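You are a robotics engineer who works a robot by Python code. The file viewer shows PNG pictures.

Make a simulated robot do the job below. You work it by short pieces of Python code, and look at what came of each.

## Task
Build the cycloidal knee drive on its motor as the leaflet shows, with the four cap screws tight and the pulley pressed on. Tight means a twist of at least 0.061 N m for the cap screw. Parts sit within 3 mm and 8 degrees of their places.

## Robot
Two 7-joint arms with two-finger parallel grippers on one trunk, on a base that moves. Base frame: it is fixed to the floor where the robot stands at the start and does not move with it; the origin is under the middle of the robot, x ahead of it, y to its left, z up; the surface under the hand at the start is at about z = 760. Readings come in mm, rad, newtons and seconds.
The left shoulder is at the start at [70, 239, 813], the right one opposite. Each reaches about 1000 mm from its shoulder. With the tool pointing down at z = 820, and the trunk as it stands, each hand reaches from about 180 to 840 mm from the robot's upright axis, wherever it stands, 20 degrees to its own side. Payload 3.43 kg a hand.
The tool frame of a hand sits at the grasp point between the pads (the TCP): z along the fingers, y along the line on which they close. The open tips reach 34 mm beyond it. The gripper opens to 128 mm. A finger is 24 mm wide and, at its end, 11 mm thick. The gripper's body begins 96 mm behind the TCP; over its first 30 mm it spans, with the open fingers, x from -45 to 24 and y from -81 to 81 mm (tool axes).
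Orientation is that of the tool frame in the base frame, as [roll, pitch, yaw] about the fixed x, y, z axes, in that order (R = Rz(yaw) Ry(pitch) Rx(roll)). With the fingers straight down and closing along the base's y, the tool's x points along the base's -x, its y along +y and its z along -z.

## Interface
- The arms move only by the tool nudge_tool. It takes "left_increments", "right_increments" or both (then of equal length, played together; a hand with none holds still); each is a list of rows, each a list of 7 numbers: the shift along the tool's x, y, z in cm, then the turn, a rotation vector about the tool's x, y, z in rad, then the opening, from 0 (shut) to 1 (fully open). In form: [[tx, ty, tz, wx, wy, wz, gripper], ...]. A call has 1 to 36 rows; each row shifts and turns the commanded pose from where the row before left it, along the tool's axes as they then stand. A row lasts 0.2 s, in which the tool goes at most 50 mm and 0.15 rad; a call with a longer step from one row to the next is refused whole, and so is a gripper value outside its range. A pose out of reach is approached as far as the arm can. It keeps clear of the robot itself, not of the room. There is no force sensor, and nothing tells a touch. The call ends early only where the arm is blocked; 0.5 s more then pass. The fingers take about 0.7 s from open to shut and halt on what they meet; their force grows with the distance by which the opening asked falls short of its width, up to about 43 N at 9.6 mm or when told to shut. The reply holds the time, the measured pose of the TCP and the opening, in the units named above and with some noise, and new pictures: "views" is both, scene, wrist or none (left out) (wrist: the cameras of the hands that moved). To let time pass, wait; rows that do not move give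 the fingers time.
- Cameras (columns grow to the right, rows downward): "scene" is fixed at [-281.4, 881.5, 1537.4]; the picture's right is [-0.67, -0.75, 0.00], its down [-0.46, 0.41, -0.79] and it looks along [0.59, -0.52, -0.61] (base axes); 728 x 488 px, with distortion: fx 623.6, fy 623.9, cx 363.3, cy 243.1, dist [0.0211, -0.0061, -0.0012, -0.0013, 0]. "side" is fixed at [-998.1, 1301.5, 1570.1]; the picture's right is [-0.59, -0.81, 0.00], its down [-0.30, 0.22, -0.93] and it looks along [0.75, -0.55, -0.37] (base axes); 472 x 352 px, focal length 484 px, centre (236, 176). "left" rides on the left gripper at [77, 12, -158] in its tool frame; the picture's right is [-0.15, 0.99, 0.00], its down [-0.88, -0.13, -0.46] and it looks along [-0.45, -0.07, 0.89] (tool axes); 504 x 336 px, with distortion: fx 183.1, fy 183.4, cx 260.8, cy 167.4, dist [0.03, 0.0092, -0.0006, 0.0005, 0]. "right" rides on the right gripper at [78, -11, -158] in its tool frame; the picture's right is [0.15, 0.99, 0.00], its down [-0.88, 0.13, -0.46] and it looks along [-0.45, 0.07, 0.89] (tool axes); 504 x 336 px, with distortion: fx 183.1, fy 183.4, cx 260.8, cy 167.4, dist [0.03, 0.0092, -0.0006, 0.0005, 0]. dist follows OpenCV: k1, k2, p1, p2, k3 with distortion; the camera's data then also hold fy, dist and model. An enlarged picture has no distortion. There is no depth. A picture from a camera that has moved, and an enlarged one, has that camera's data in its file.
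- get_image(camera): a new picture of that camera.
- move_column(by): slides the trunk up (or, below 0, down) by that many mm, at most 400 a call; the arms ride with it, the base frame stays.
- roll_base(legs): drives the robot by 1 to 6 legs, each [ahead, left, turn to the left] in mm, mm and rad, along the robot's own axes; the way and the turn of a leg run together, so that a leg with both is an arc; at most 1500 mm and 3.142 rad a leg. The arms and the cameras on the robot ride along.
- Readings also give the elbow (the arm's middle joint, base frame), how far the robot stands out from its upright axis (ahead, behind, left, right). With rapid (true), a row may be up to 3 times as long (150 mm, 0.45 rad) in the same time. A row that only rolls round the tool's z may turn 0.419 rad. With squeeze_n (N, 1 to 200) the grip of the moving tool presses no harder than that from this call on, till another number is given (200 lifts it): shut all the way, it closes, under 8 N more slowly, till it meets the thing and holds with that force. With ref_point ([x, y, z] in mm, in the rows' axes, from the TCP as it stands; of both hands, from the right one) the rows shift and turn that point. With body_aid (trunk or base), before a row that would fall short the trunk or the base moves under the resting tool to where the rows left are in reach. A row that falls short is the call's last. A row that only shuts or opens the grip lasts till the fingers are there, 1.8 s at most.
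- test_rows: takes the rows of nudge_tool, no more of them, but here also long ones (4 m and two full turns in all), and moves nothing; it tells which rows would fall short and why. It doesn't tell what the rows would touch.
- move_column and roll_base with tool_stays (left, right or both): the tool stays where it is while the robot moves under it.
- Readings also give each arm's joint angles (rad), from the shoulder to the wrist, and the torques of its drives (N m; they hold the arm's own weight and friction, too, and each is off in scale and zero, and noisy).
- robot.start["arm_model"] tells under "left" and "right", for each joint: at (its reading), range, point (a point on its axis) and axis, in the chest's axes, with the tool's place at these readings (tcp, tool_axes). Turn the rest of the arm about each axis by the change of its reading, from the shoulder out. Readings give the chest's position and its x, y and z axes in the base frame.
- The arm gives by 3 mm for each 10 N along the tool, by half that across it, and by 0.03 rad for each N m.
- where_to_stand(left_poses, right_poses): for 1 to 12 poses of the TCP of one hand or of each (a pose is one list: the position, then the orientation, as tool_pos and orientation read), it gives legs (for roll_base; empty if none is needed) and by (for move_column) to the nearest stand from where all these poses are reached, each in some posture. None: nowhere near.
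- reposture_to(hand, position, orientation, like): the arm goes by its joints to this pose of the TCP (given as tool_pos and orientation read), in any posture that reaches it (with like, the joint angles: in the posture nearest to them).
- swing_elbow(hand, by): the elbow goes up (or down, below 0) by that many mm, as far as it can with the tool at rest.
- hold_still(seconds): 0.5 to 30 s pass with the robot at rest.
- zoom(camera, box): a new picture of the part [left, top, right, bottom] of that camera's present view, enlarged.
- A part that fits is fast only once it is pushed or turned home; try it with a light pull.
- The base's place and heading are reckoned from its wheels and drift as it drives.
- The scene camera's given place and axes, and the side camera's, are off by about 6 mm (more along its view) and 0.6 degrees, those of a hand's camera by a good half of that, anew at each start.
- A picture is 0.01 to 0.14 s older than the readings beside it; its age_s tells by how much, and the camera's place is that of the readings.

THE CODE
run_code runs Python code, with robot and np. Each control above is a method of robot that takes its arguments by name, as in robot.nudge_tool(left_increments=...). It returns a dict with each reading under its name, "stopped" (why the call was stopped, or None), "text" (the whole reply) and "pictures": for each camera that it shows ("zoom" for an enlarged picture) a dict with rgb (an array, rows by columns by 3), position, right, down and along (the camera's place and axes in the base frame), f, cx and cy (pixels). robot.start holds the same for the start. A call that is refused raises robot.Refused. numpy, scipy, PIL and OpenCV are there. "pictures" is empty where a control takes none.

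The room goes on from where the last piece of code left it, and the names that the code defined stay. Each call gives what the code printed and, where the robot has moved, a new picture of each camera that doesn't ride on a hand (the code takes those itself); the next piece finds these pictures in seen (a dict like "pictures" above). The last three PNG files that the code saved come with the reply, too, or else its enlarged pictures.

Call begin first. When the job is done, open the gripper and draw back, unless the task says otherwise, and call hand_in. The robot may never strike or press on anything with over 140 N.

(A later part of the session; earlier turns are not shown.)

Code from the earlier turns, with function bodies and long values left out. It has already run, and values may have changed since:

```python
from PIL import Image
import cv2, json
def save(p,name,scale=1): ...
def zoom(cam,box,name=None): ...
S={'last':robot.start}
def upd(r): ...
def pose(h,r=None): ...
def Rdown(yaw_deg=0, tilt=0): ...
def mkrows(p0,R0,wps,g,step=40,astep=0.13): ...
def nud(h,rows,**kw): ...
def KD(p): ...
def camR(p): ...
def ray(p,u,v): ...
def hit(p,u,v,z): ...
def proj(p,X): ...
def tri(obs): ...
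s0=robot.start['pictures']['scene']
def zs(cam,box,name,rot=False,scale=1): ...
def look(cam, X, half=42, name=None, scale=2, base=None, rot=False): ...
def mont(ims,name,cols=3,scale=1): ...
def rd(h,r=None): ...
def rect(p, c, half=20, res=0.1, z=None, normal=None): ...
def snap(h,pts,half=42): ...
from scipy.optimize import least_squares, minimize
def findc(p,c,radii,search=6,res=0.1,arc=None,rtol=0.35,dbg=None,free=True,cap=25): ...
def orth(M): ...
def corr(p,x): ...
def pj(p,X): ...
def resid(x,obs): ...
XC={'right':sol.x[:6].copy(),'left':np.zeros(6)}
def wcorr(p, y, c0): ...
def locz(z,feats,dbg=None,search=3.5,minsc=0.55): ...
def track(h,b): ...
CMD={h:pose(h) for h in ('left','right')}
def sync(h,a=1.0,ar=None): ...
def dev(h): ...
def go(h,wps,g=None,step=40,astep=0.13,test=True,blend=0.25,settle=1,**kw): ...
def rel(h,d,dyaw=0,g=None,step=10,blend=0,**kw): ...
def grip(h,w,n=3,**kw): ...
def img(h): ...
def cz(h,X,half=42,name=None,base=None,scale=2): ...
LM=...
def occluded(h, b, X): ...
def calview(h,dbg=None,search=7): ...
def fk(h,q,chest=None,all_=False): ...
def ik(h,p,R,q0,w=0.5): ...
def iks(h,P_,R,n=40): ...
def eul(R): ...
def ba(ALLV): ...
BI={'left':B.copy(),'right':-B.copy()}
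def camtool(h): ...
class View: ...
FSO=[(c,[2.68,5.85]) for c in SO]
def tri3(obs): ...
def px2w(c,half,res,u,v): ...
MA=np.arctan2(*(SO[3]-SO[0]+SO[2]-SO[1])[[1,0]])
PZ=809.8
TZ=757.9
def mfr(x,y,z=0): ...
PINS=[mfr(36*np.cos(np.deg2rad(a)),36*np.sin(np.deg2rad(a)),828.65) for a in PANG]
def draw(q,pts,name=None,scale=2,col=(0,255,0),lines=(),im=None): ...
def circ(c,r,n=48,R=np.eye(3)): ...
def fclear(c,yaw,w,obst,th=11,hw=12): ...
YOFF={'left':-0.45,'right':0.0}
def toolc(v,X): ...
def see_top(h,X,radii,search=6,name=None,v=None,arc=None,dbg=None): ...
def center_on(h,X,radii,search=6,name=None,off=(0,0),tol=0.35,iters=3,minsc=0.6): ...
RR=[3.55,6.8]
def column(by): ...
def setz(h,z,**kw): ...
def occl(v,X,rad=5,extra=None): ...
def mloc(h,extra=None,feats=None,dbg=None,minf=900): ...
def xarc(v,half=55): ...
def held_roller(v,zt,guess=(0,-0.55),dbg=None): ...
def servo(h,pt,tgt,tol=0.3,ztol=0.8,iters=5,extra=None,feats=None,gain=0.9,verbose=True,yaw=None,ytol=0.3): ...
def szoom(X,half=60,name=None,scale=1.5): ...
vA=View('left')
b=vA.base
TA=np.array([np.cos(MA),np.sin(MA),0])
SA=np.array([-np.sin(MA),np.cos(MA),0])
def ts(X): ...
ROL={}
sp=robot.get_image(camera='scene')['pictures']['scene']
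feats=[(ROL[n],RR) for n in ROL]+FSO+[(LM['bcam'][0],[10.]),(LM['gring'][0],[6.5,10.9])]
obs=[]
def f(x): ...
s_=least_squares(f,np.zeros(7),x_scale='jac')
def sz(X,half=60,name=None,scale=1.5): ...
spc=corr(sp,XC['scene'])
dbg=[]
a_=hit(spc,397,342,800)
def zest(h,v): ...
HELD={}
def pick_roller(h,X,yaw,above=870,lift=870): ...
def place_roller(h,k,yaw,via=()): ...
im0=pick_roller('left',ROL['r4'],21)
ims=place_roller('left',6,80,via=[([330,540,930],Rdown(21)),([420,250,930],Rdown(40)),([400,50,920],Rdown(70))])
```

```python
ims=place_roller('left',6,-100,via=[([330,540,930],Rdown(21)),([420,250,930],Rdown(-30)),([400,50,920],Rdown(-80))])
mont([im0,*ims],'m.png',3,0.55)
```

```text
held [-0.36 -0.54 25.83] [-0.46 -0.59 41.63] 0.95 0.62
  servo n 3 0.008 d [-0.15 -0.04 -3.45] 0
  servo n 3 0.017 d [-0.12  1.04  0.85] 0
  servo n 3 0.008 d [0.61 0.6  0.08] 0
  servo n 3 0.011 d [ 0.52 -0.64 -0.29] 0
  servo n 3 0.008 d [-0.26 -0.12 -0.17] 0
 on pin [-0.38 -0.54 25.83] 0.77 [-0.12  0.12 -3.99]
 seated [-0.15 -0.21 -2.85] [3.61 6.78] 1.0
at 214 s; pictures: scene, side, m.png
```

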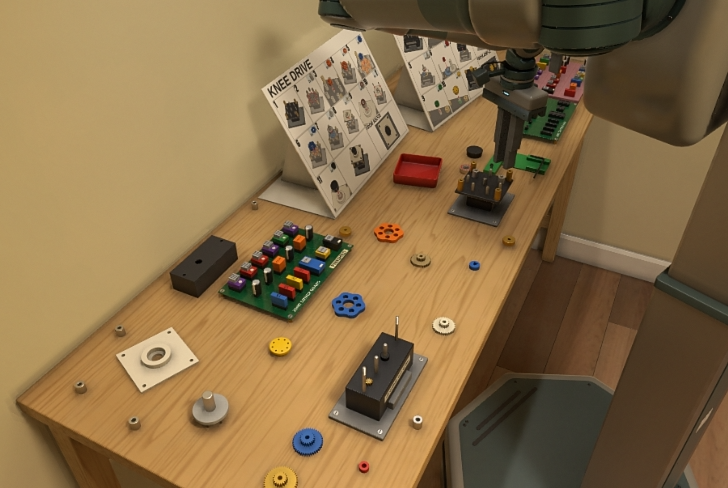

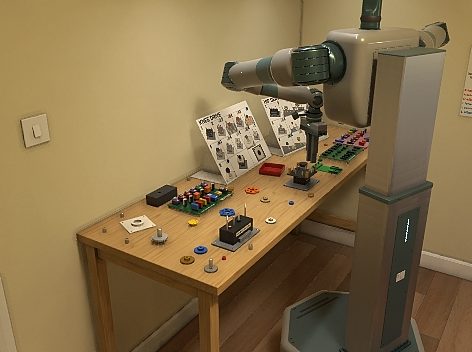

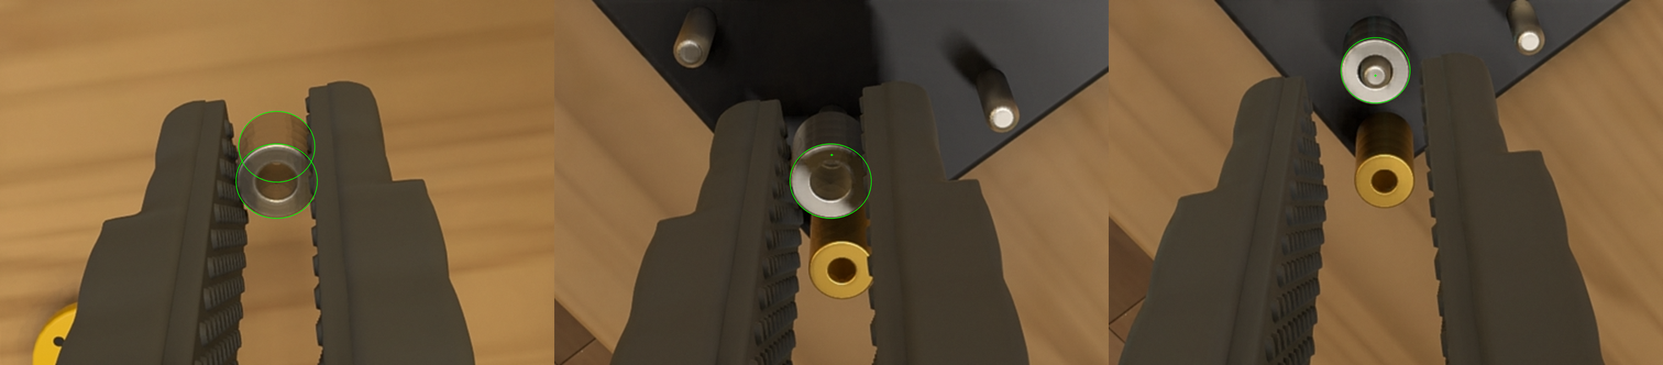

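```python
go('left',[([400,50,930],Rdown(-70)),([420,250,930],Rdown(-25)),([360,600,930],Rdown(21)),([354,750,910],Rdown(21))],g=32/128)
im0=pick_roller('left',ROL['r3'],21)
ims=place_roller('left',3,10,via=[([360,600,930],Rdown(21)),([420,250,930],Rdown(15)),([400,50,920],Rdown(10))])
mont([im0,*ims],'m.png',3,0.55)
```

```text
centre [352.93 760.16 773.85] [3.48 6.87] 0.99 tcp [351.1  760.21 825.7 ] d [1.63 0.47 0.  ]
 centre [353.29 759.53 773.85] [3.48 6.84] 0.99 tcp [353.39 758.98 824.59] d [-0.29  1.06  0.  ]
 at grasp [ 0.12  0.87 27.68] 0.9925434589385986
 held 13.1 [-0.25 -0.45 27.2 ] [-0.35 -0.54 43.  ] 0.85 0.92
 held [-0.38 -0.39 27.2 ] [-0.26 -0.42 43.  ] 0.74 0.5
  servo n 3 0.014 d [-0.62 -1.   -2.53] 0
  servo n 3 0.012 d [-0.31  0.42 -0.11] 0
  servo n 3 0.014 d [-0.29  0.54  0.01] 0
  servo n 3 0.011 d [-0.51  0.65  0.56] 0
  servo n 3 0.018 d [0.15 0.2  0.37] 0
 on pin [-0.41 -0.5  27.2 ] 0.74 [-0.09  0.07 -3.93]
 seated [-0.08  0.01 -2.85] [3.6  6.96] 0.81
at 244 s; pictures: scene, side, m.png
```

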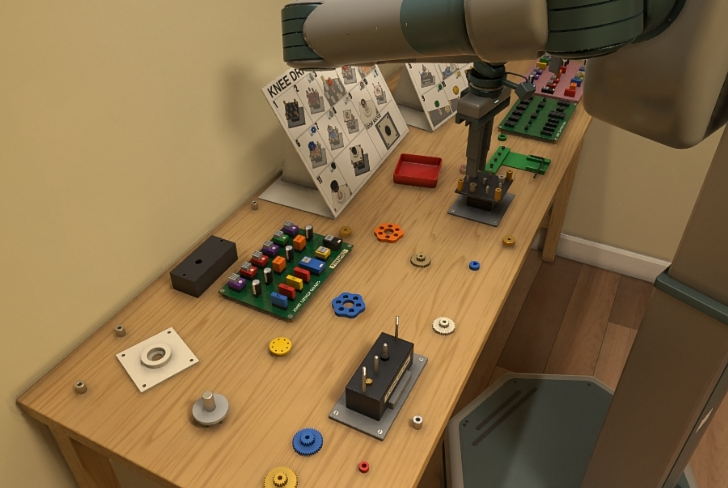

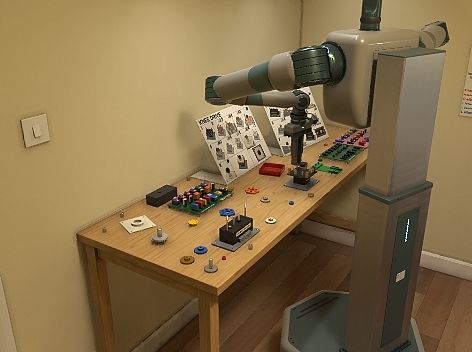

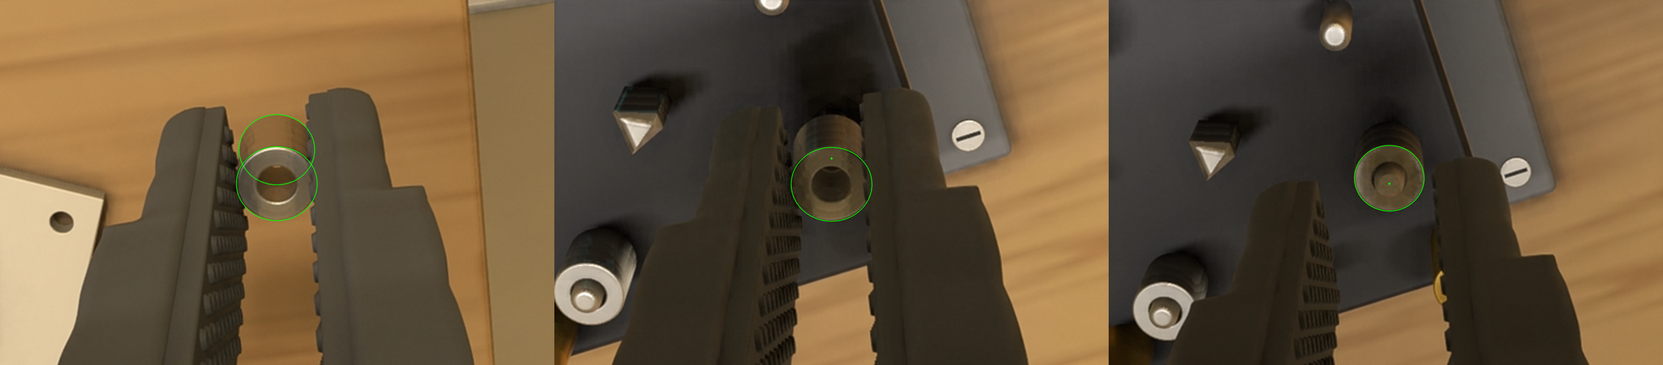

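```python
go('left',[([400,50,930],Rdown(10)),([420,250,930],Rdown(15)),([380,600,930],Rdown(21)),([400,810,900],Rdown(21))],g=32/128)
vW=View('left'); save(vW.raw,'l.png',2)
im=draw(vW.base,[],scale=2)
b=vW.base
for t,col in ((780,(255,0,0)),(800,(0,255,0)),(820,(0,0,255))):
    uv=proj(b,[TA*t+SA*s_ for s_ in np.linspace(700,1300,20)])*2
    cv2.polylines(im,[uv.astype(np.int32)],False,col,1)
Image.fromarray(im).save('l.png')
```

```text
at 250 s; pictures: scene, side, l.png
```

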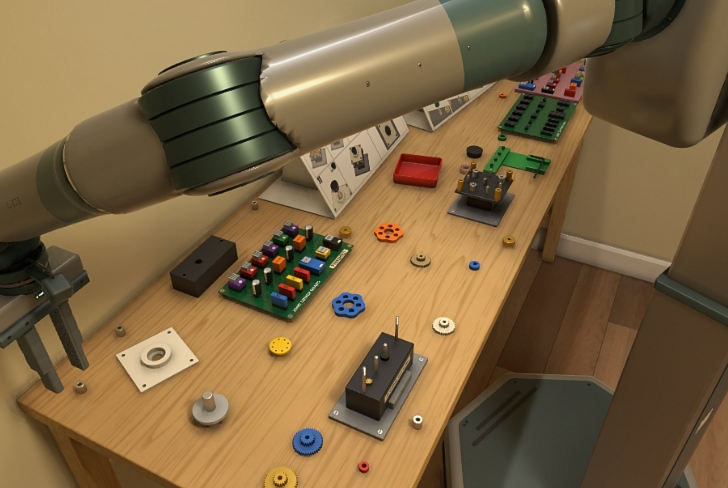

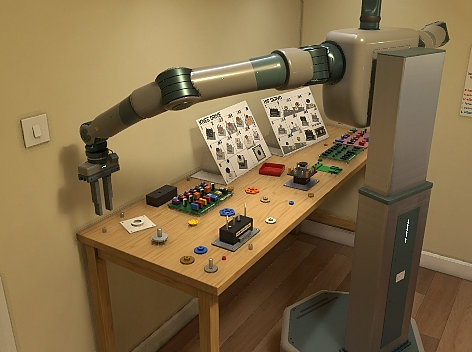

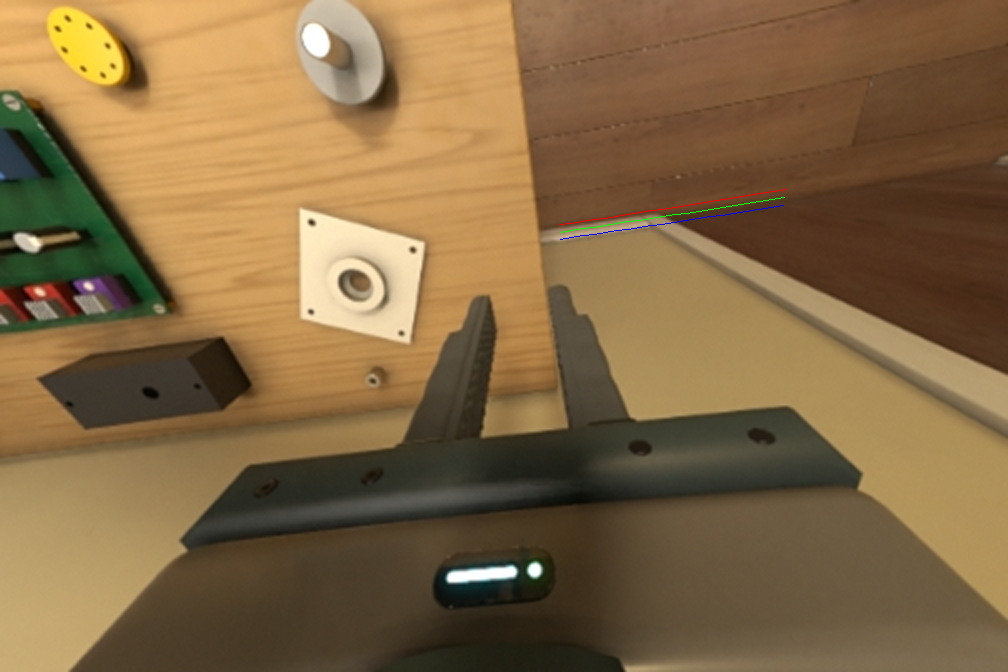

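```python
im0=pick_roller('left',ROL['r2'],21)
ims=place_roller('left',4,-15,via=[([380,640,930],Rdown(21)),([420,250,930],Rdown(0)),([400,50,920],Rdown(-15))])
mont([im0,*ims],'m.png',3,0.55)
```

```text
centre [469.27 791.14 773.85] [3.45 6.85] 1.0 tcp [467.65 790.16 826.39] d [1.43 1.49 0.  ]
 centre [470.1  791.2  773.85] [3.46 6.89] 0.99 tcp [469.62 791.6  827.3 ] d [0.29 0.11 0.  ]
 at grasp [ 0.9  -0.04 25.26] 0.9840801954269409
 held 13.3 [ 0.44 -0.44 26.31] [ 0.31 -0.53 42.11] 0.86 0.95
 held [ 0.47 -0.32 26.31] [ 0.42 -0.47 42.11] 0.75 0.84
  servo n 2 0.003 d [-0.29 -1.23 -3.3 ] 0
  servo n 2 0.002 d [0.1  0.69 0.03] 0
  servo n 2 0.002 d [-0.12  0.56  0.42] 0
  servo n 2 0.003 d [-0.23 -0.72  1.26] 0
  servo n 2 0.005 d [0.24 0.1  0.22] 0
 on pin [ 0.45 -0.33 26.31] 0.74 [ 0.05  0.17 -3.91]
 seated [-0.06 -0.12 -2.85] [3.63 6.7 ] 0.99
at 274 s; pictures: scene, side, m.png
```

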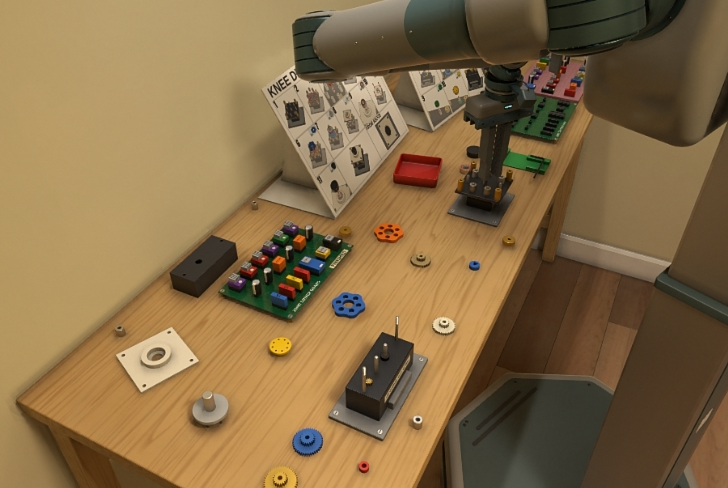

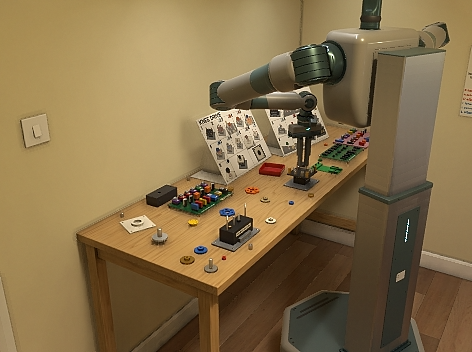

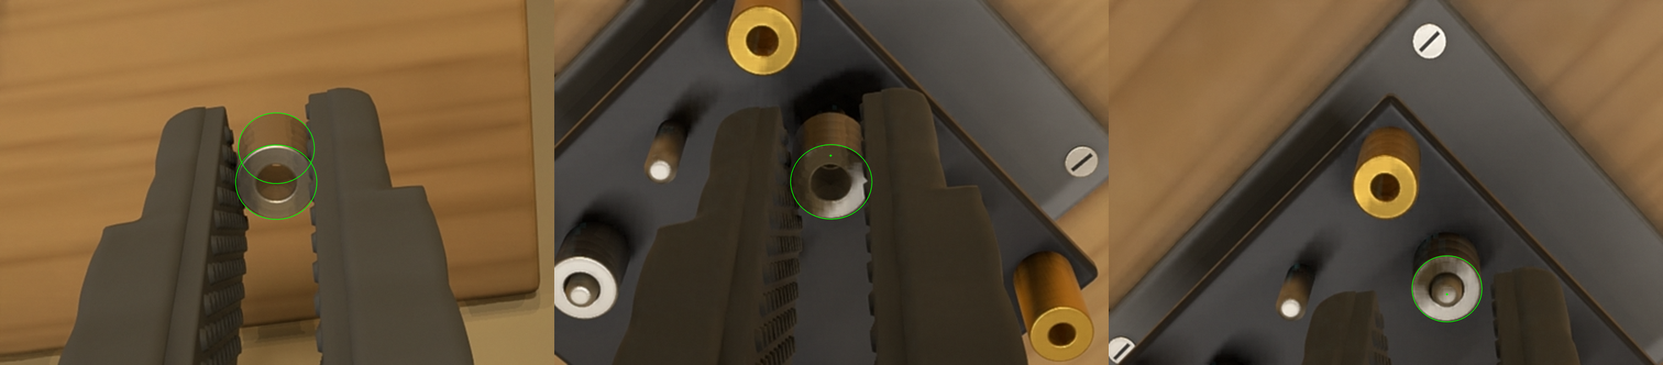

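```python
def aim_tilt(h,X,Rt,a0,radii=RR,back=30,iters=2,search=7,name=None):
    # hover so that X is 'back' mm under the wanted tool point a0
    for i in range(iters):
        v,o,rr,s=see_top(h,X,radii,search,name); p,R=v.tcp()
        d=o+[0,0,back]-(p+R@a0); print(' aim',o,rr,round(s,2),d)
        if s<0.6: raise RuntimeError('not found')
        X=o; search=3.5; d[2]=0
        if np.linalg.norm(d)>0.4: rel(h,d*(1 if i==0 else 0.7),settle=2)
    return o
Rt=Rdown(21,-12); X=ROL['r1']; a0=np.array([0,YOFF['left'],30.])+4*(Rt.T@[0,0,1])
pg=X-Rt@a0; print(pg,ts(pg))
go('left',[([400,50,930],Rdown(-15)),([420,250,930],Rdown(10)),([450,600,920],Rdown(21)),(pg+[-20,-8,80],Rt),(pg+[0,0,28],Rt)],g=32/128,step=35)
o=aim_tilt('left',X,Rt,a0,back=28,name='z1.png')
print(S['last']['text'])
```

```text
[535.56 691.85 799.19] [746.48 456.33 799.19]
 aim [543.14 695.2  773.85] [3.44 6.95] 0.99 [-0.06 -0.31 -2.08]
 aim [543.14 695.21 773.85] [3.43 6.94] 0.98 [-0.06 -0.31 -2.08]
t: 280.7
left_tool_pos: [537.9, 693.1, 828.5]
left_orientation: [3.139, 0.205, -2.777]
left_grip_width: 32.2
left_joint angles: [1.251, 1.265, -1.906, 1.271, 1.567, -0.738, 0.428]
left_joint torques: [16.62, 8.31, 8.04, -0.96, -0.26, -0.1, -0.09]
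left_elbow: [216.0, 636.3, 1259.4]
right_tool_pos: [430.2, -400.7, 997.8]
right_orientation: [3.141, -0.001, -3.14]
right_grip_width: 128.3
right_joint angles: [1.901, 1.276, -2.232, 2.241, -1.714, 1.241, -2.187]
right_joint torques: [12.76, -4.93, 7.92, 0.71, -0.01, -0.02, -0.05]
right_elbow: [216.2, -642.7, 1349.0]
left joints allow a turn about the tool's z of: [3.316, -2.443]
trunk travel left (down, up): [-806.0, 134.0]
robot x, y, heading: [2.2, -0.8, 0.001]
stands out: [565.0, 299.0, 755.0, 722.0]
chest position: [4.4, 0.9, 1319.4]
chest axes: [[1.0, 0.0, -0.0028], [0.0, 1.0, -0.0005], [0.0028, 0.0005, 1.0]]
at 281 s; pictures: scene, side, z1.png
```

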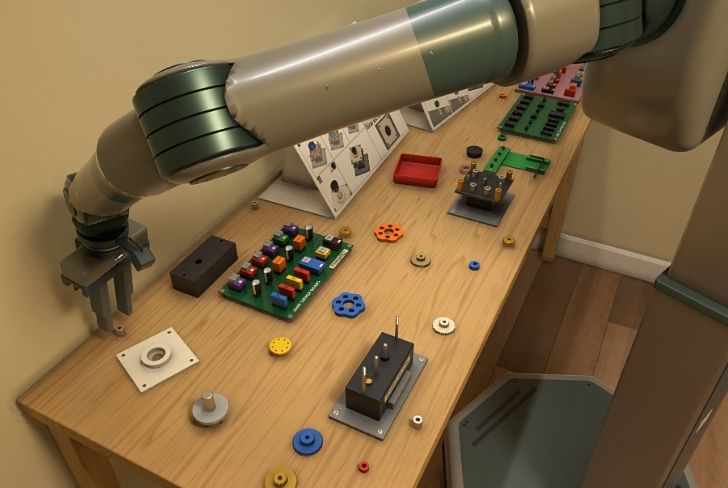

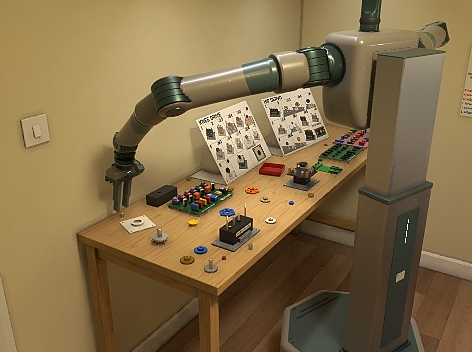

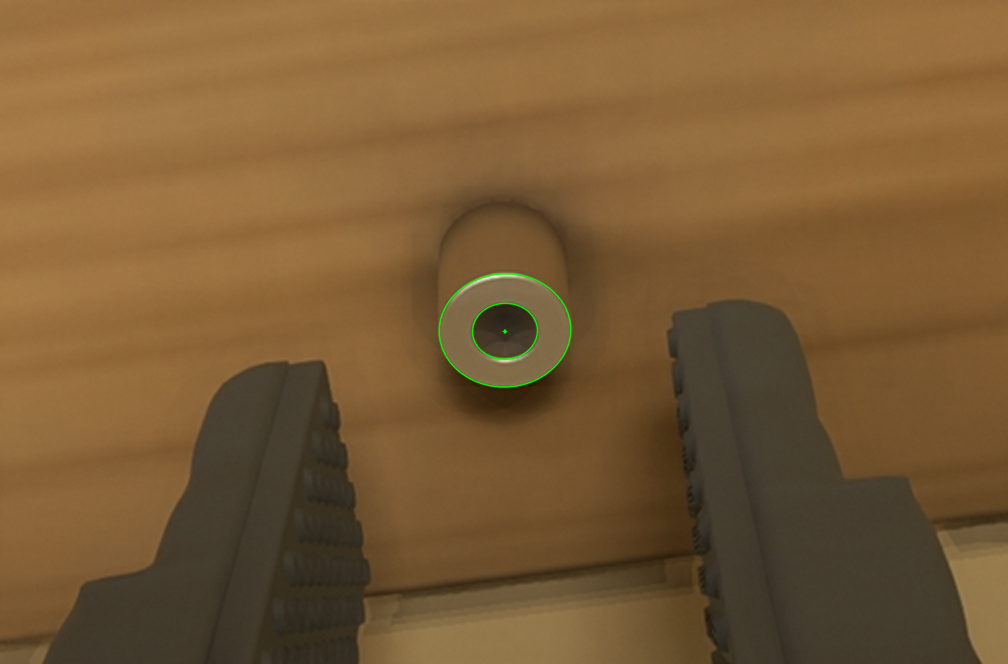

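```python
def grab_tilt(h,o,Rt,a0):
    sync(h,0.3,0.2); setz(h,(o-Rt@a0)[2],settle=2)
    v,o,rr,s=see_top(h,o,RR,3); p,R=v.tcp(); d=o-(p+R@a0); print(' at grasp',d,s); d[2]=0
    if np.linalg.norm(d)>0.8: rel(h,d*0.8,settle=2)
    gw=grip(h,0,n=6,squeeze_n=15); v=View(h); zg=zest(h,v)-BI[h][2]
    setz(h,zg+30,step=10)
    v=View(h); p,R=v.tcp(); q=v.zoom(p+R@a0); X=p+R@a0; o2,rr,s=findc(q,X,RR,search=3,free=False); print(' held',gw,toolc(v,o2),a0,s)
    return zg,draw(q,[],lines=[circ(o2,7),circ(o2-[0,0,16],7)])
def put_tilt(h,Xp,Rt,a0,zg):
    pg=np.array([Xp[0],Xp[1],773.85])-Rt@a0
    go(h,[([pg[0],pg[1],zg+25],Rt)],settle=2); sync(h,0.4,0.2)
    go(h,[([pg[0],pg[1],zg+3],Rt)],step=8,settle=1); setz(h,zg-0.2,step=1.5,settle=2)
    grip(h,30,n=5); setz(h,zg+45,step=12)
zg,im1=grab_tilt('left',o,Rt,a0)
go('left',[([500,660,890],Rt),([370,450,900],Rt),([350,270,880],Rt)],step=35)
FREE=np.array([350,265,773.85])
put_tilt('left',FREE,Rt,a0,zg)
v,o,rr,s=see_top('left',FREE,RR,5,name='z2.png'); print(o,rr,s)
Image.fromarray(im1).save('z1.png')
```

```text
at grasp [0.06 0.16 0.22] 0.9778130650520325
 held 13.1 [-1.77 -0.46 26.28] [-0.83 -0.55 26.09] 0.7582653760910034
[350.46 265.74 773.85] [3.46 6.78] 0.9782602787017822
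at 297 s; pictures: scene, side, z2.png, z1.png
```

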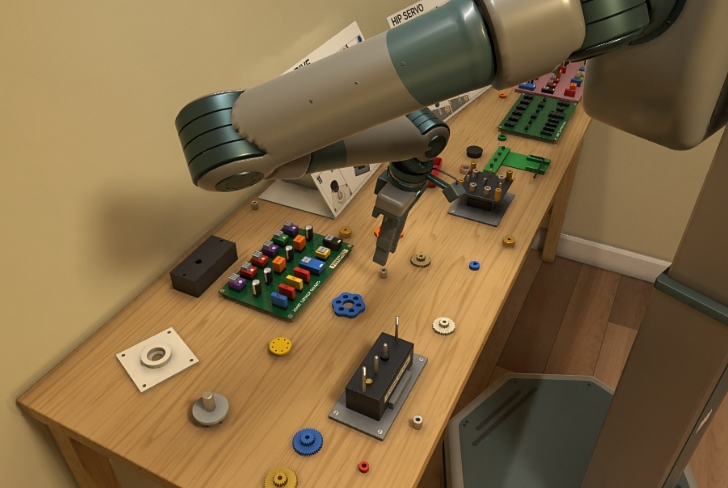

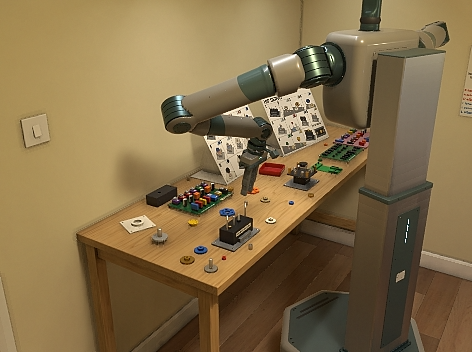

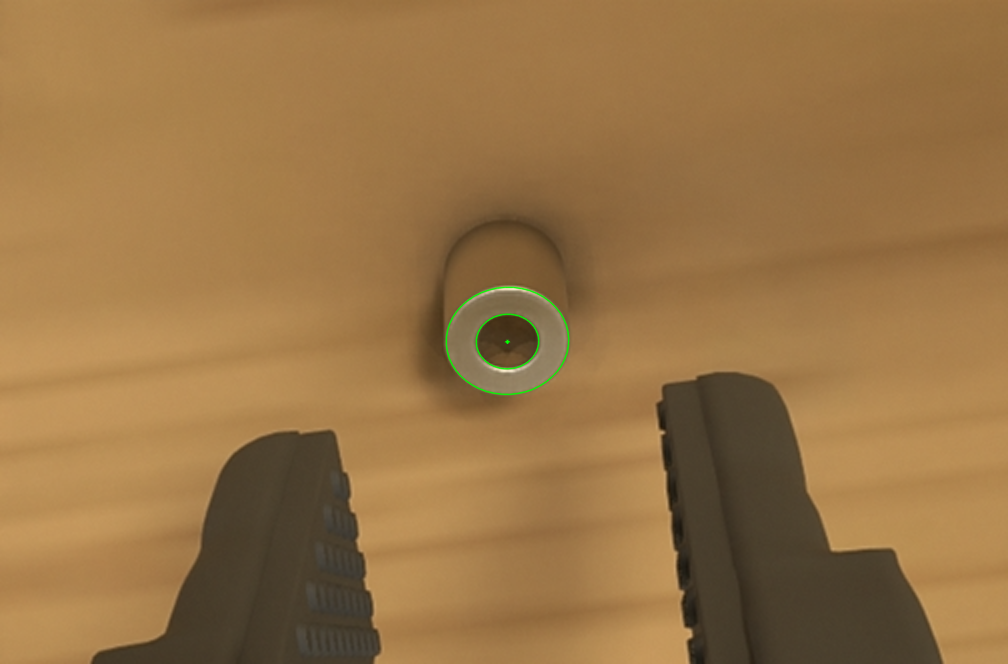

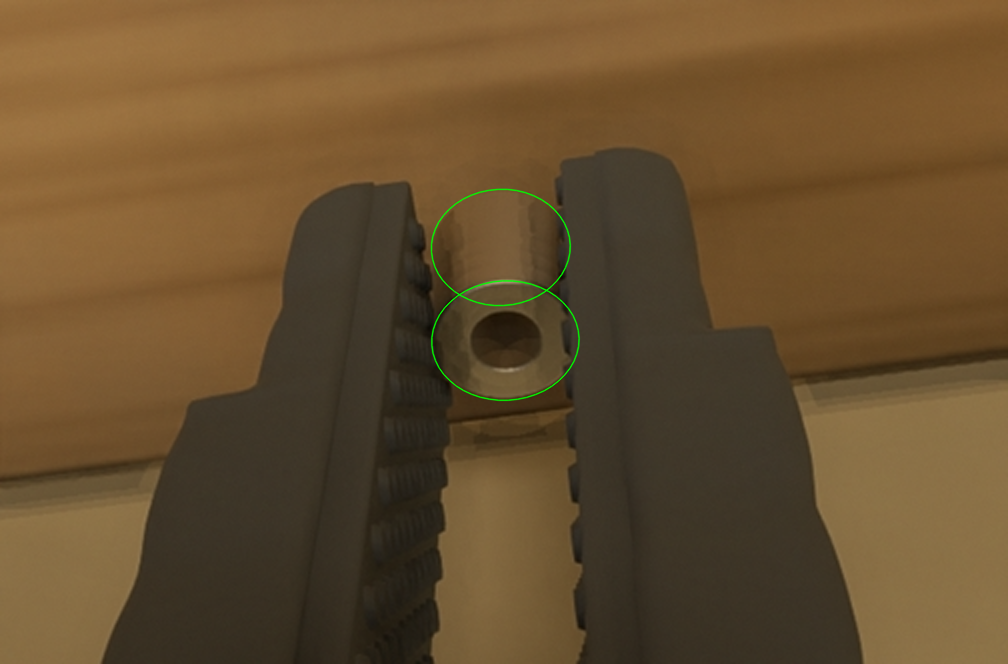

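```python
im0=pick_roller('left',o,21,above=850)
ims=place_roller('left',0,20,via=[([400,150,910],Rdown(20))])
mont([im0,*ims],'m.png',3,0.55)
```

```text
centre [350.06 264.79 773.85] [3.47 6.84] 0.99 tcp [350.19 263.97 824.46] d [-0.33  1.33  0.  ]
 centre [350.62 266.21 773.85] [3.45 6.89] 0.93 tcp [350.21 266.46 824.85] d [0.21 0.26 0.  ]
 at grasp [ 0.91 -1.18 26.13] 0.9827040433883667
 held 13.4 [ 0.83 -0.4  26.  ] [ 0.74 -0.52 41.8 ] 0.7 0.61
 held [ 0.69 -0.43 26.  ] [ 0.78 -0.55 41.8 ] 0.65 0.68
  servo n 3 0.005 d [ 0.35 -0.83 -3.78] 0
  servo n 3 0.009 d [ 0.73  0.18 -0.41] 0
  servo n 3 0.006 d [0.52 0.07 0.03] 0
  servo n 3 0.002 d [-0.34 -0.44 -0.08] 0
  servo n 3 0.008 d [-0.61 -0.24 -0.06] 0
 on pin [ 0.68 -0.48 26.  ] 0.64 [ 0.53  0.14 -4.08]
 seated [ 0.3  -0.11 -2.85] [3.56 6.95] 0.81
at 317 s; pictures: scene, side, m.png
```

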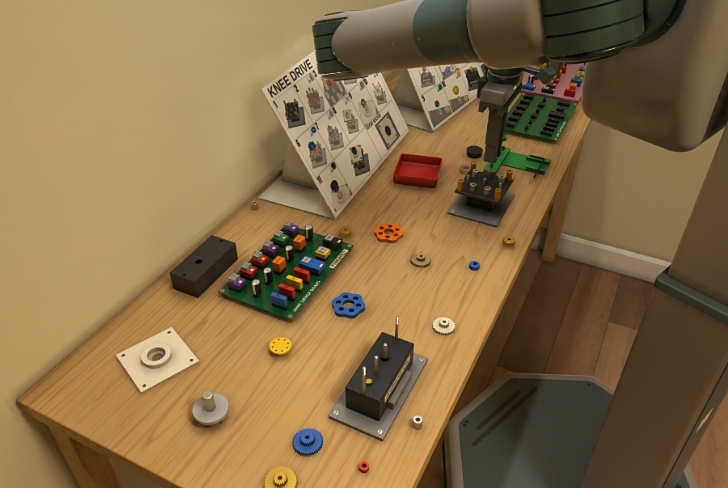

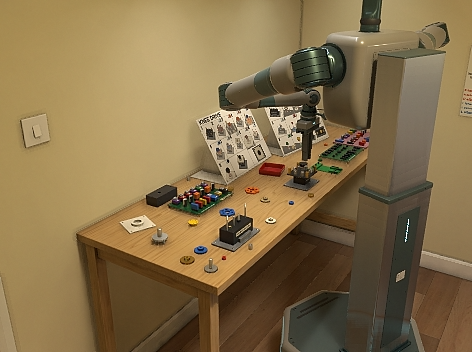

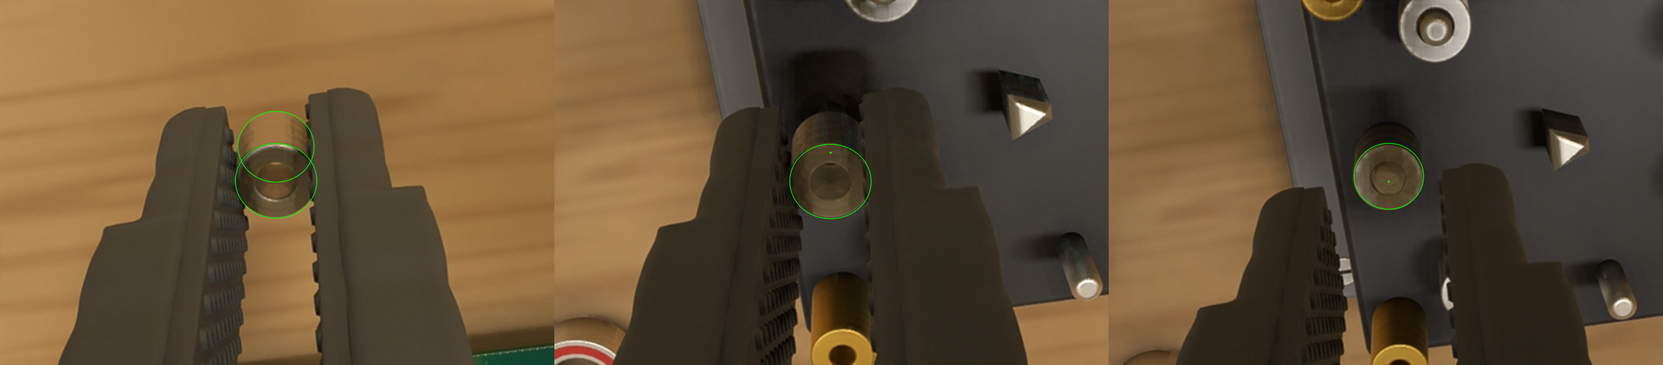

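```python
Rt=Rdown(-204.2,35); X=ROL['r6']
a0=np.array([-3.5,YOFF['left'],30.5])+4*(Rt.T@[0,0,1])
pg=X-Rt@a0; print(pg,ts(pg))
for nm,pts in dict(tips=[[x,y,34] for x in(-12,12) for y in (-27,27)],body=[[x,y,z] for x in (-45,24) for y in (-81,81) for z in (-96,-126)],cam=[[100,y,z] for y in(-15,35) for z in (-140,-180)]).items():
    W=np.array([ts(pg+Rt@p) for p in pts]); print(nm,W.min(0),W.max(0))
go('left',[([400,50,930],Rdown(0)),([420,250,940],Rdown(-90)),([450,380,950],Rdown(-180)),([500,400,940],Rdown(-204.2,15))],g=32/128)
go('left',[(pg-110*Rt[:,2]+[0,0,15],Rt)],step=30)
v,o,rr,s=see_top('left',X,RR,9,name='z1.png'); print(o,ts(o),rr,s); save(v.raw,'l.png',2); print(S['last']['left_joint angles'])
```

```text
[682.31 324.56 796.84] [753.12  60.87 796.84]
tips [740.86  21.03 762.11] [792.95  73.11 775.87]
body [618.68  28.65 849.67] [785.39 195.32 913.82]
cam [713.28  34.98 968.88] [ 764.87   86.56 1001.65]
[700.12 317.18 773.85] [767.14  47.64 773.85] [3.49 6.85] 0.9999690651893616
[1.449, 1.086, -2.054, 1.876, 0.782, -0.531, -2.295]
at 326 s; pictures: scene, side, z1.png, l.png
```

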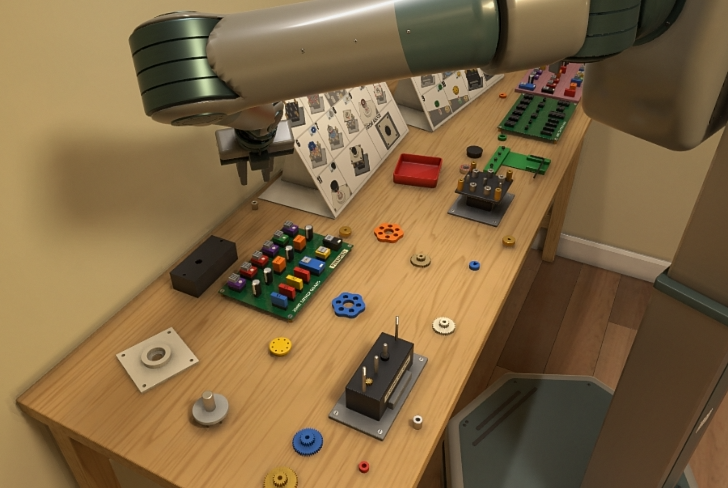

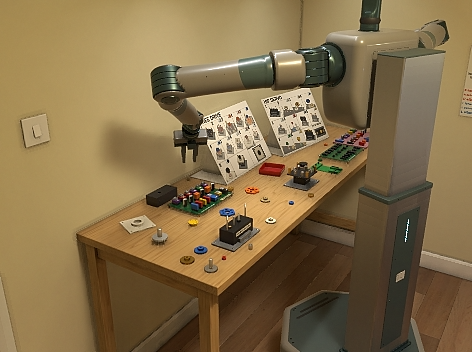

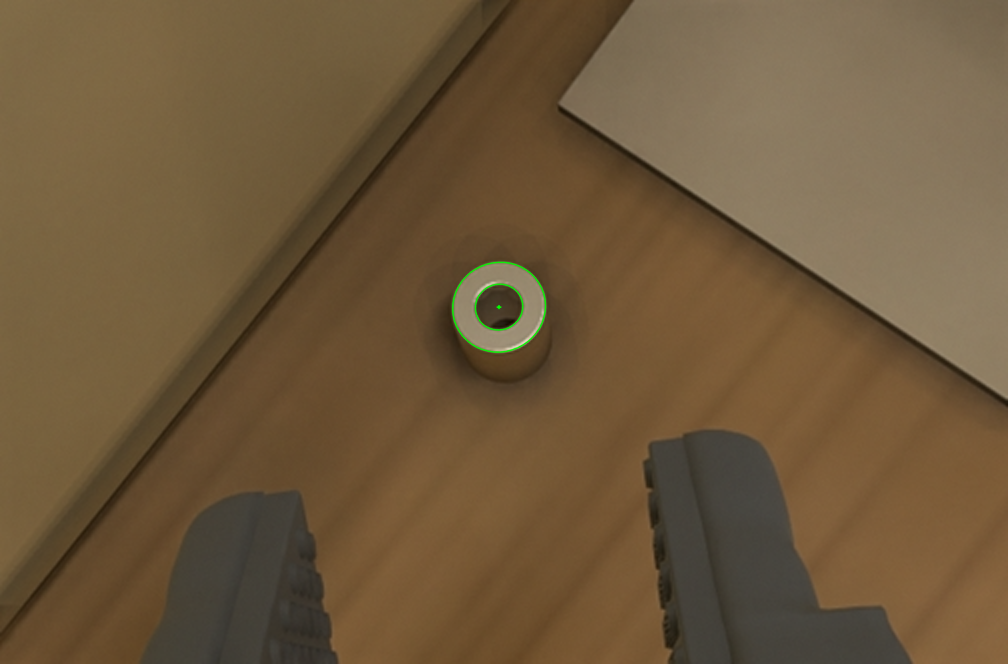

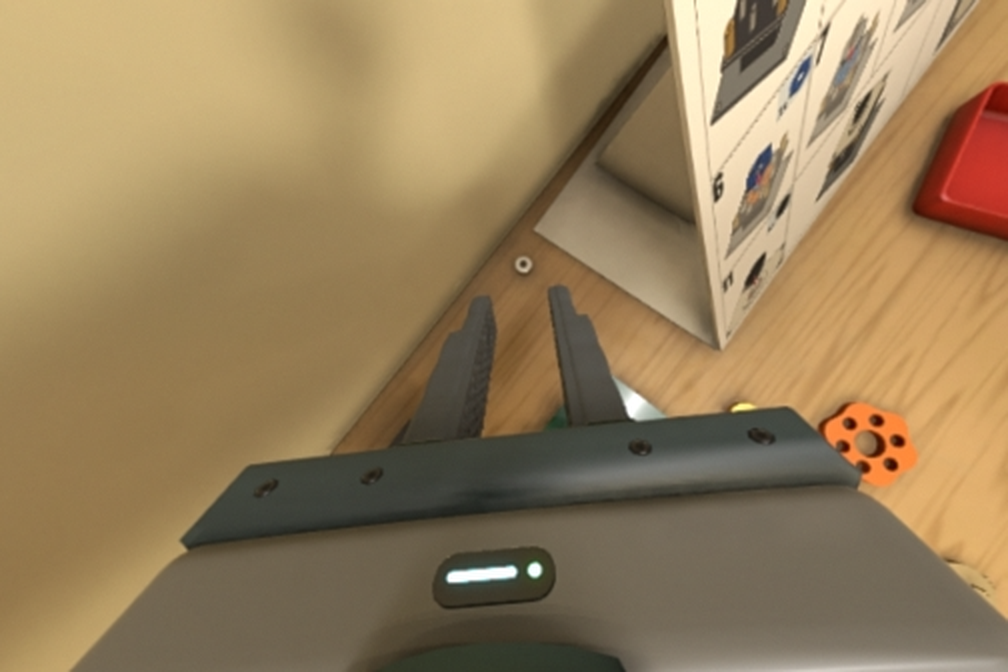

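```python
o1,d1=ray(v.base,722/2,349/2); o2,d2=ray(v.base,668/2,0); nrm=np.cross(d1,d2)
for uv in [(335,218),(298,153),(262,89)]:
    a_,d_=ray(spc,*uv); print(ts(a_+d_*np.dot(o1-a_,nrm)/np.dot(d_,nrm)))
print(ts(hit(v.base,722/2,349/2,TZ)),ts(hit(v.base,534/2,231/2,TZ)), 'table edge',ts(hit(v.base,330/2,457/2,TZ)))
Rt=Rdown(-204.2,38); X=o
a0=np.array([-3.5,YOFF['left'],30.5])+4*(Rt.T@[0,0,1]); pg=X-Rt@a0
for nm,pts in dict(tips=[[x,y,34] for x in(-12,12) for y in (-23,23)],mid=[[x,y,0] for x in(-13,13) for y in (-31,31)],body=[[x,y,z] for x in (-45,24) for y in (-81,81) for z in (-96,-126)],cam=[[100,y,z] for y in(-15,35) for z in (-140,-180)]).items():
    W=np.array([ts(pg+Rt@p) for p in pts]); print(nm,W.min(0),W.max(0))
go('left',[(pg-25*Rt[:,2]+[0,0,8],Rt)],g=24/128,step=15,settle=2)
v,o,rr,s=see_top('left',X,RR,5,name='z1.png'); print(o,ts(o),rr,s,toolc(v,o),a0)
```

```text
[582.21  21.42 774.57]
[671.2    6.28 897.04]
[ 759.45  -16.3  1006.69]
[589.91   2.61 757.9 ] [782.9   13.35 757.9 ] table edge [799.29 286.69 757.9 ]
tips [747.27  20.83 761.86] [793.18  66.73 776.63]
mid [726.26  29.43 788.04] [784.6   87.74 804.04]
body [618.24  29.76 843.98] [784.32 195.8  910.1 ]
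cam [708.04  39.07 967.93] [760.82  91.84 999.45]
[700.9  317.61 773.85] [768.02  47.77 773.85] [3.53 6.89] 0.999212384223938 [-6.4   1.01 59.97] [-1.04 -0.55 27.35]
at 329 s; pictures: scene, side, z1.png
```

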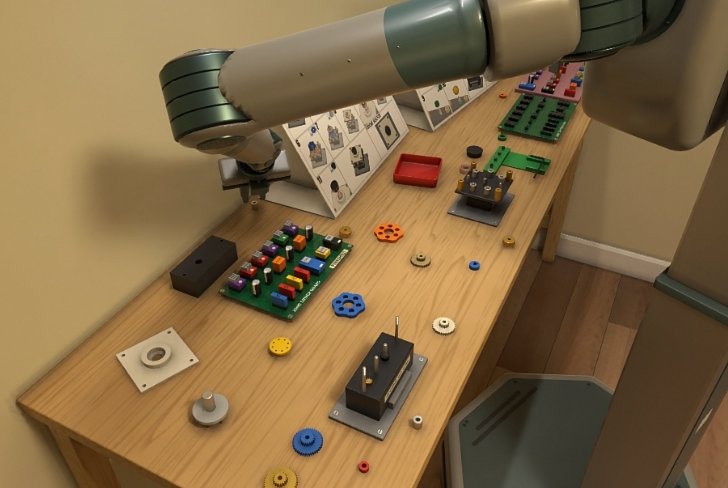

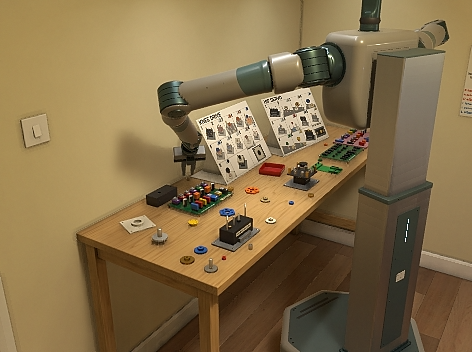

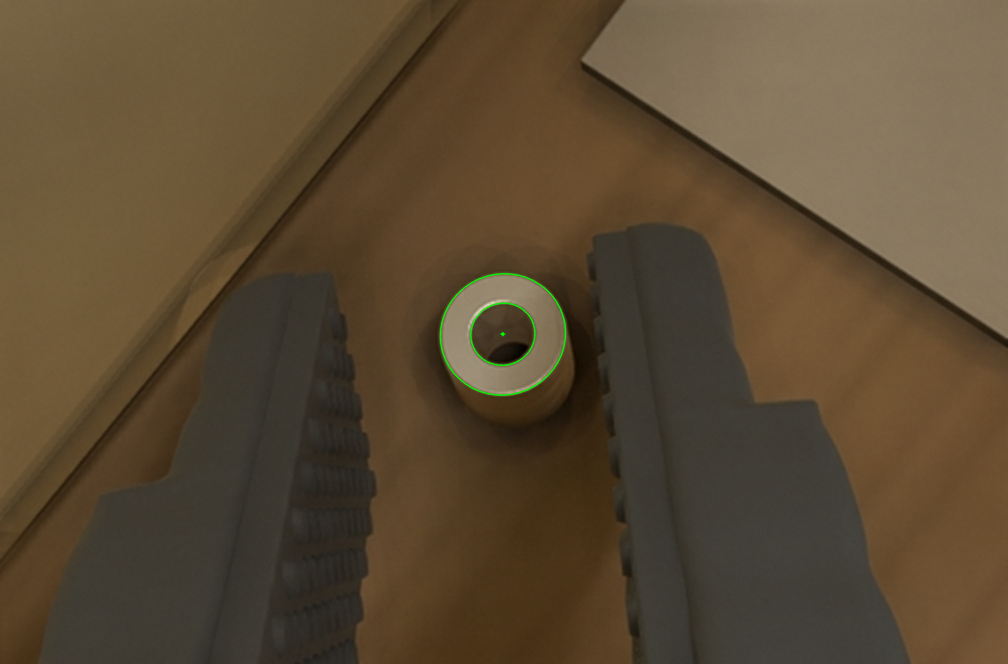

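```python
p,R=v.tcp(); d=o-(p+R@a0)
rel('left',d-10*Rt[:,2]+[0,0,3],step=8,settle=2); sync('left',0.3,0.2)
v,o,rr,s=see_top('left',o,RR,4); p,R=v.tcp(); d=o-(p+R@a0); print(d,s,zest('left',v)-p[2])
d[2]+=p[2]-zest('left',v)
rel('left',d,step=4,settle=2)
v,o,rr,s=see_top('left',o,RR,4); p,R=v.tcp(); print(o-(p+R@a0),s,dev('left'))
im1=draw(v.get(o),[],lines=[circ(o,7)])
gw=grip('left',0,n=6,squeeze_n=15); v=View('left'); zg=zest('left',v)-BI['left'][2]; print(gw,zg,pg[2])
rel('left',[0,0,8],step=4); rel('left',-40*Rt[:,2],step=10)
v=View('left'); p,R=v.tcp(); X=p+R@a0; q=v.zoom(X); o2,rr,s=findc(q,X,RR,search=3,free=False); print(toolc(v,o2),a0,s)
mont([im1,draw(q,[],lines=[circ(o2,7),circ(o2-[0,0,16],7)])],'m.png',2,0.8)
```

```text
[  6.26  -2.24 -11.53] 0.9998161792755127 -0.49818769093099036
[ 0.11 -0.34  0.03] 0.9999154210090637 (array([-1.34,  1.69,  1.53]), array([ 0.2 ,  0.08, -0.03]))
12.9 795.5562057869381 796.0391431486448
[-0.39 -0.5  27.85] [-1.04 -0.55 27.35] 0.9042505621910095
at 336 s; pictures: scene, side, m.png
```

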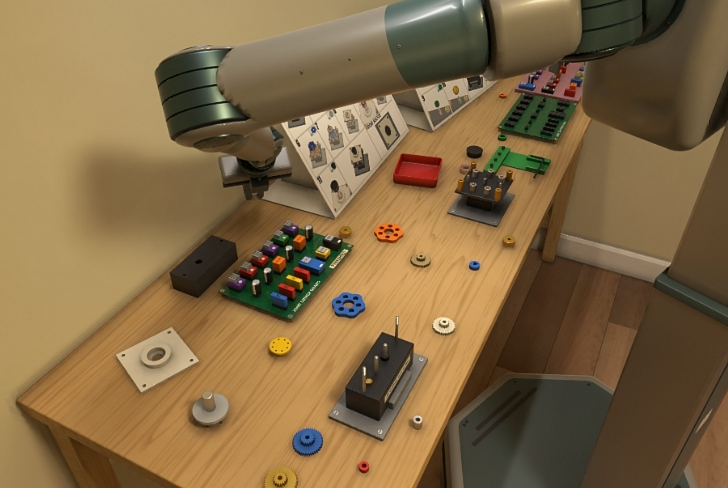

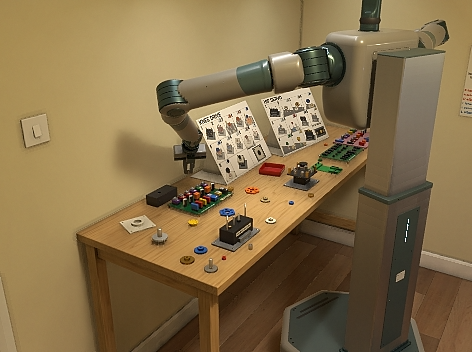

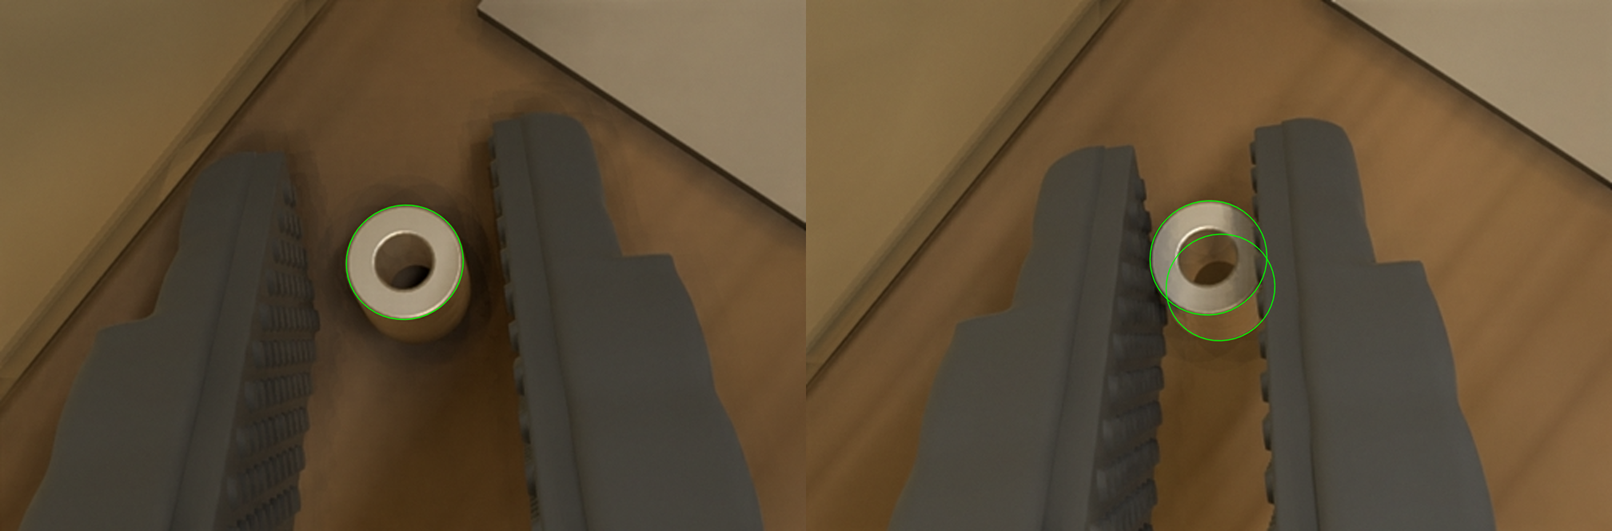

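```python
R2=Rdown(-114.2,38)
go('left',[(CMD['left'][0]-80*Rt[:,2],Rt),([500,390,920],Rt),([400,320,900],Rdown(-160,38)),([360,260,880],R2)],step=30)
put_tilt('left',FREE,R2,a0,zg)
go('left',[([FREE[0],FREE[1],870],Rdown(-80,10)),([FREE[0],FREE[1],860],Rdown(-55))],g=32/128)
v,o,rr,s=see_top('left',FREE,RR,5,name='z2.png'); print(o,rr,s)
```

```text
Traceback (most recent call last):
  File "code55", line 3, in <module>
    go('left',[(CMD['left'][0]-80*Rt[:,2],Rt),([500,390,920],Rt),([400,320,900],Rdown(-160,38)),([360,260,880],R2)],step=30)
    ~~^^^^^^^^^^^^^^^^^^^^^^^^^^^^^^^^^^^^^^^^^^^^^^^^^^^^^^^^^^^^^^^^^^^^^^^^^^^^^^^^^^^^^^^^^^^^^^^^^^^^^^^^^^^^^^^^^^^^^^
  File "code20", line 16, in go
    raise RuntimeError('TEST: '+t)
RuntimeError: TEST: left hand would fall short: row 14 (row 14: joint 4 at its end (1 is at the shoulder); short by 14.0 mm and 0.087 rad; another posture of the arm reaches the last pose; with body_aid the robot looks for a place from which the rows are in reach)
at 336 s; pictures: scene, side
```

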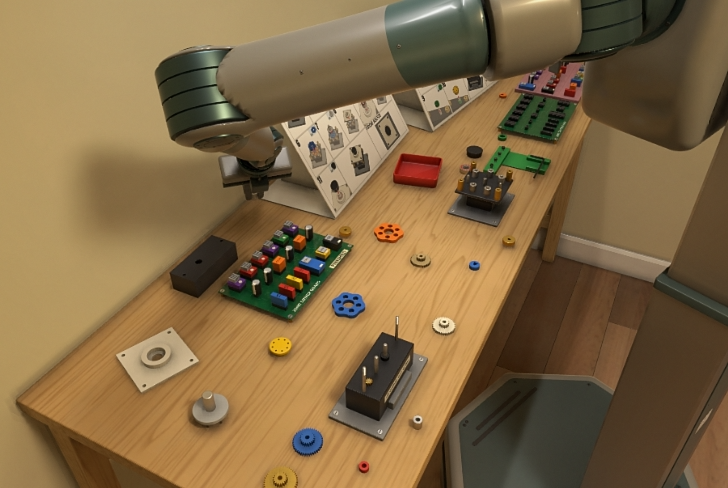

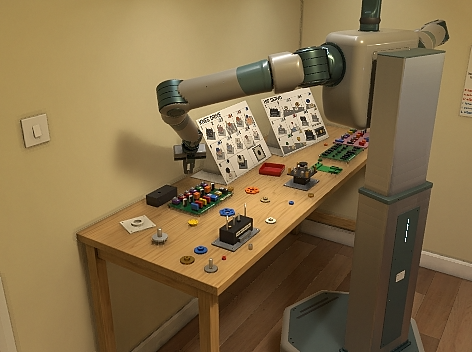

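```python
go('left',[(CMD['left'][0]-70*Rt[:,2],Rt),([520,370,880],Rt),([480,340,875],Rdown(-160,38)),([430,300,870],R2),([360,260,850],R2)],step=30)
put_tilt('left',FREE,R2,a0,zg)
go('left',[([FREE[0],FREE[1],860],Rdown(-80,10)),([FREE[0],FREE[1],860],Rdown(-55))],g=32/128)
v,o,rr,s=see_top('left',FREE,RR,5,name='z2.png'); print(o,rr,s)
```

```text
[349.79 263.27 773.85] [3.6  6.67] 0.9998841881752014
at 350 s; pictures: scene, side, z2.png
```

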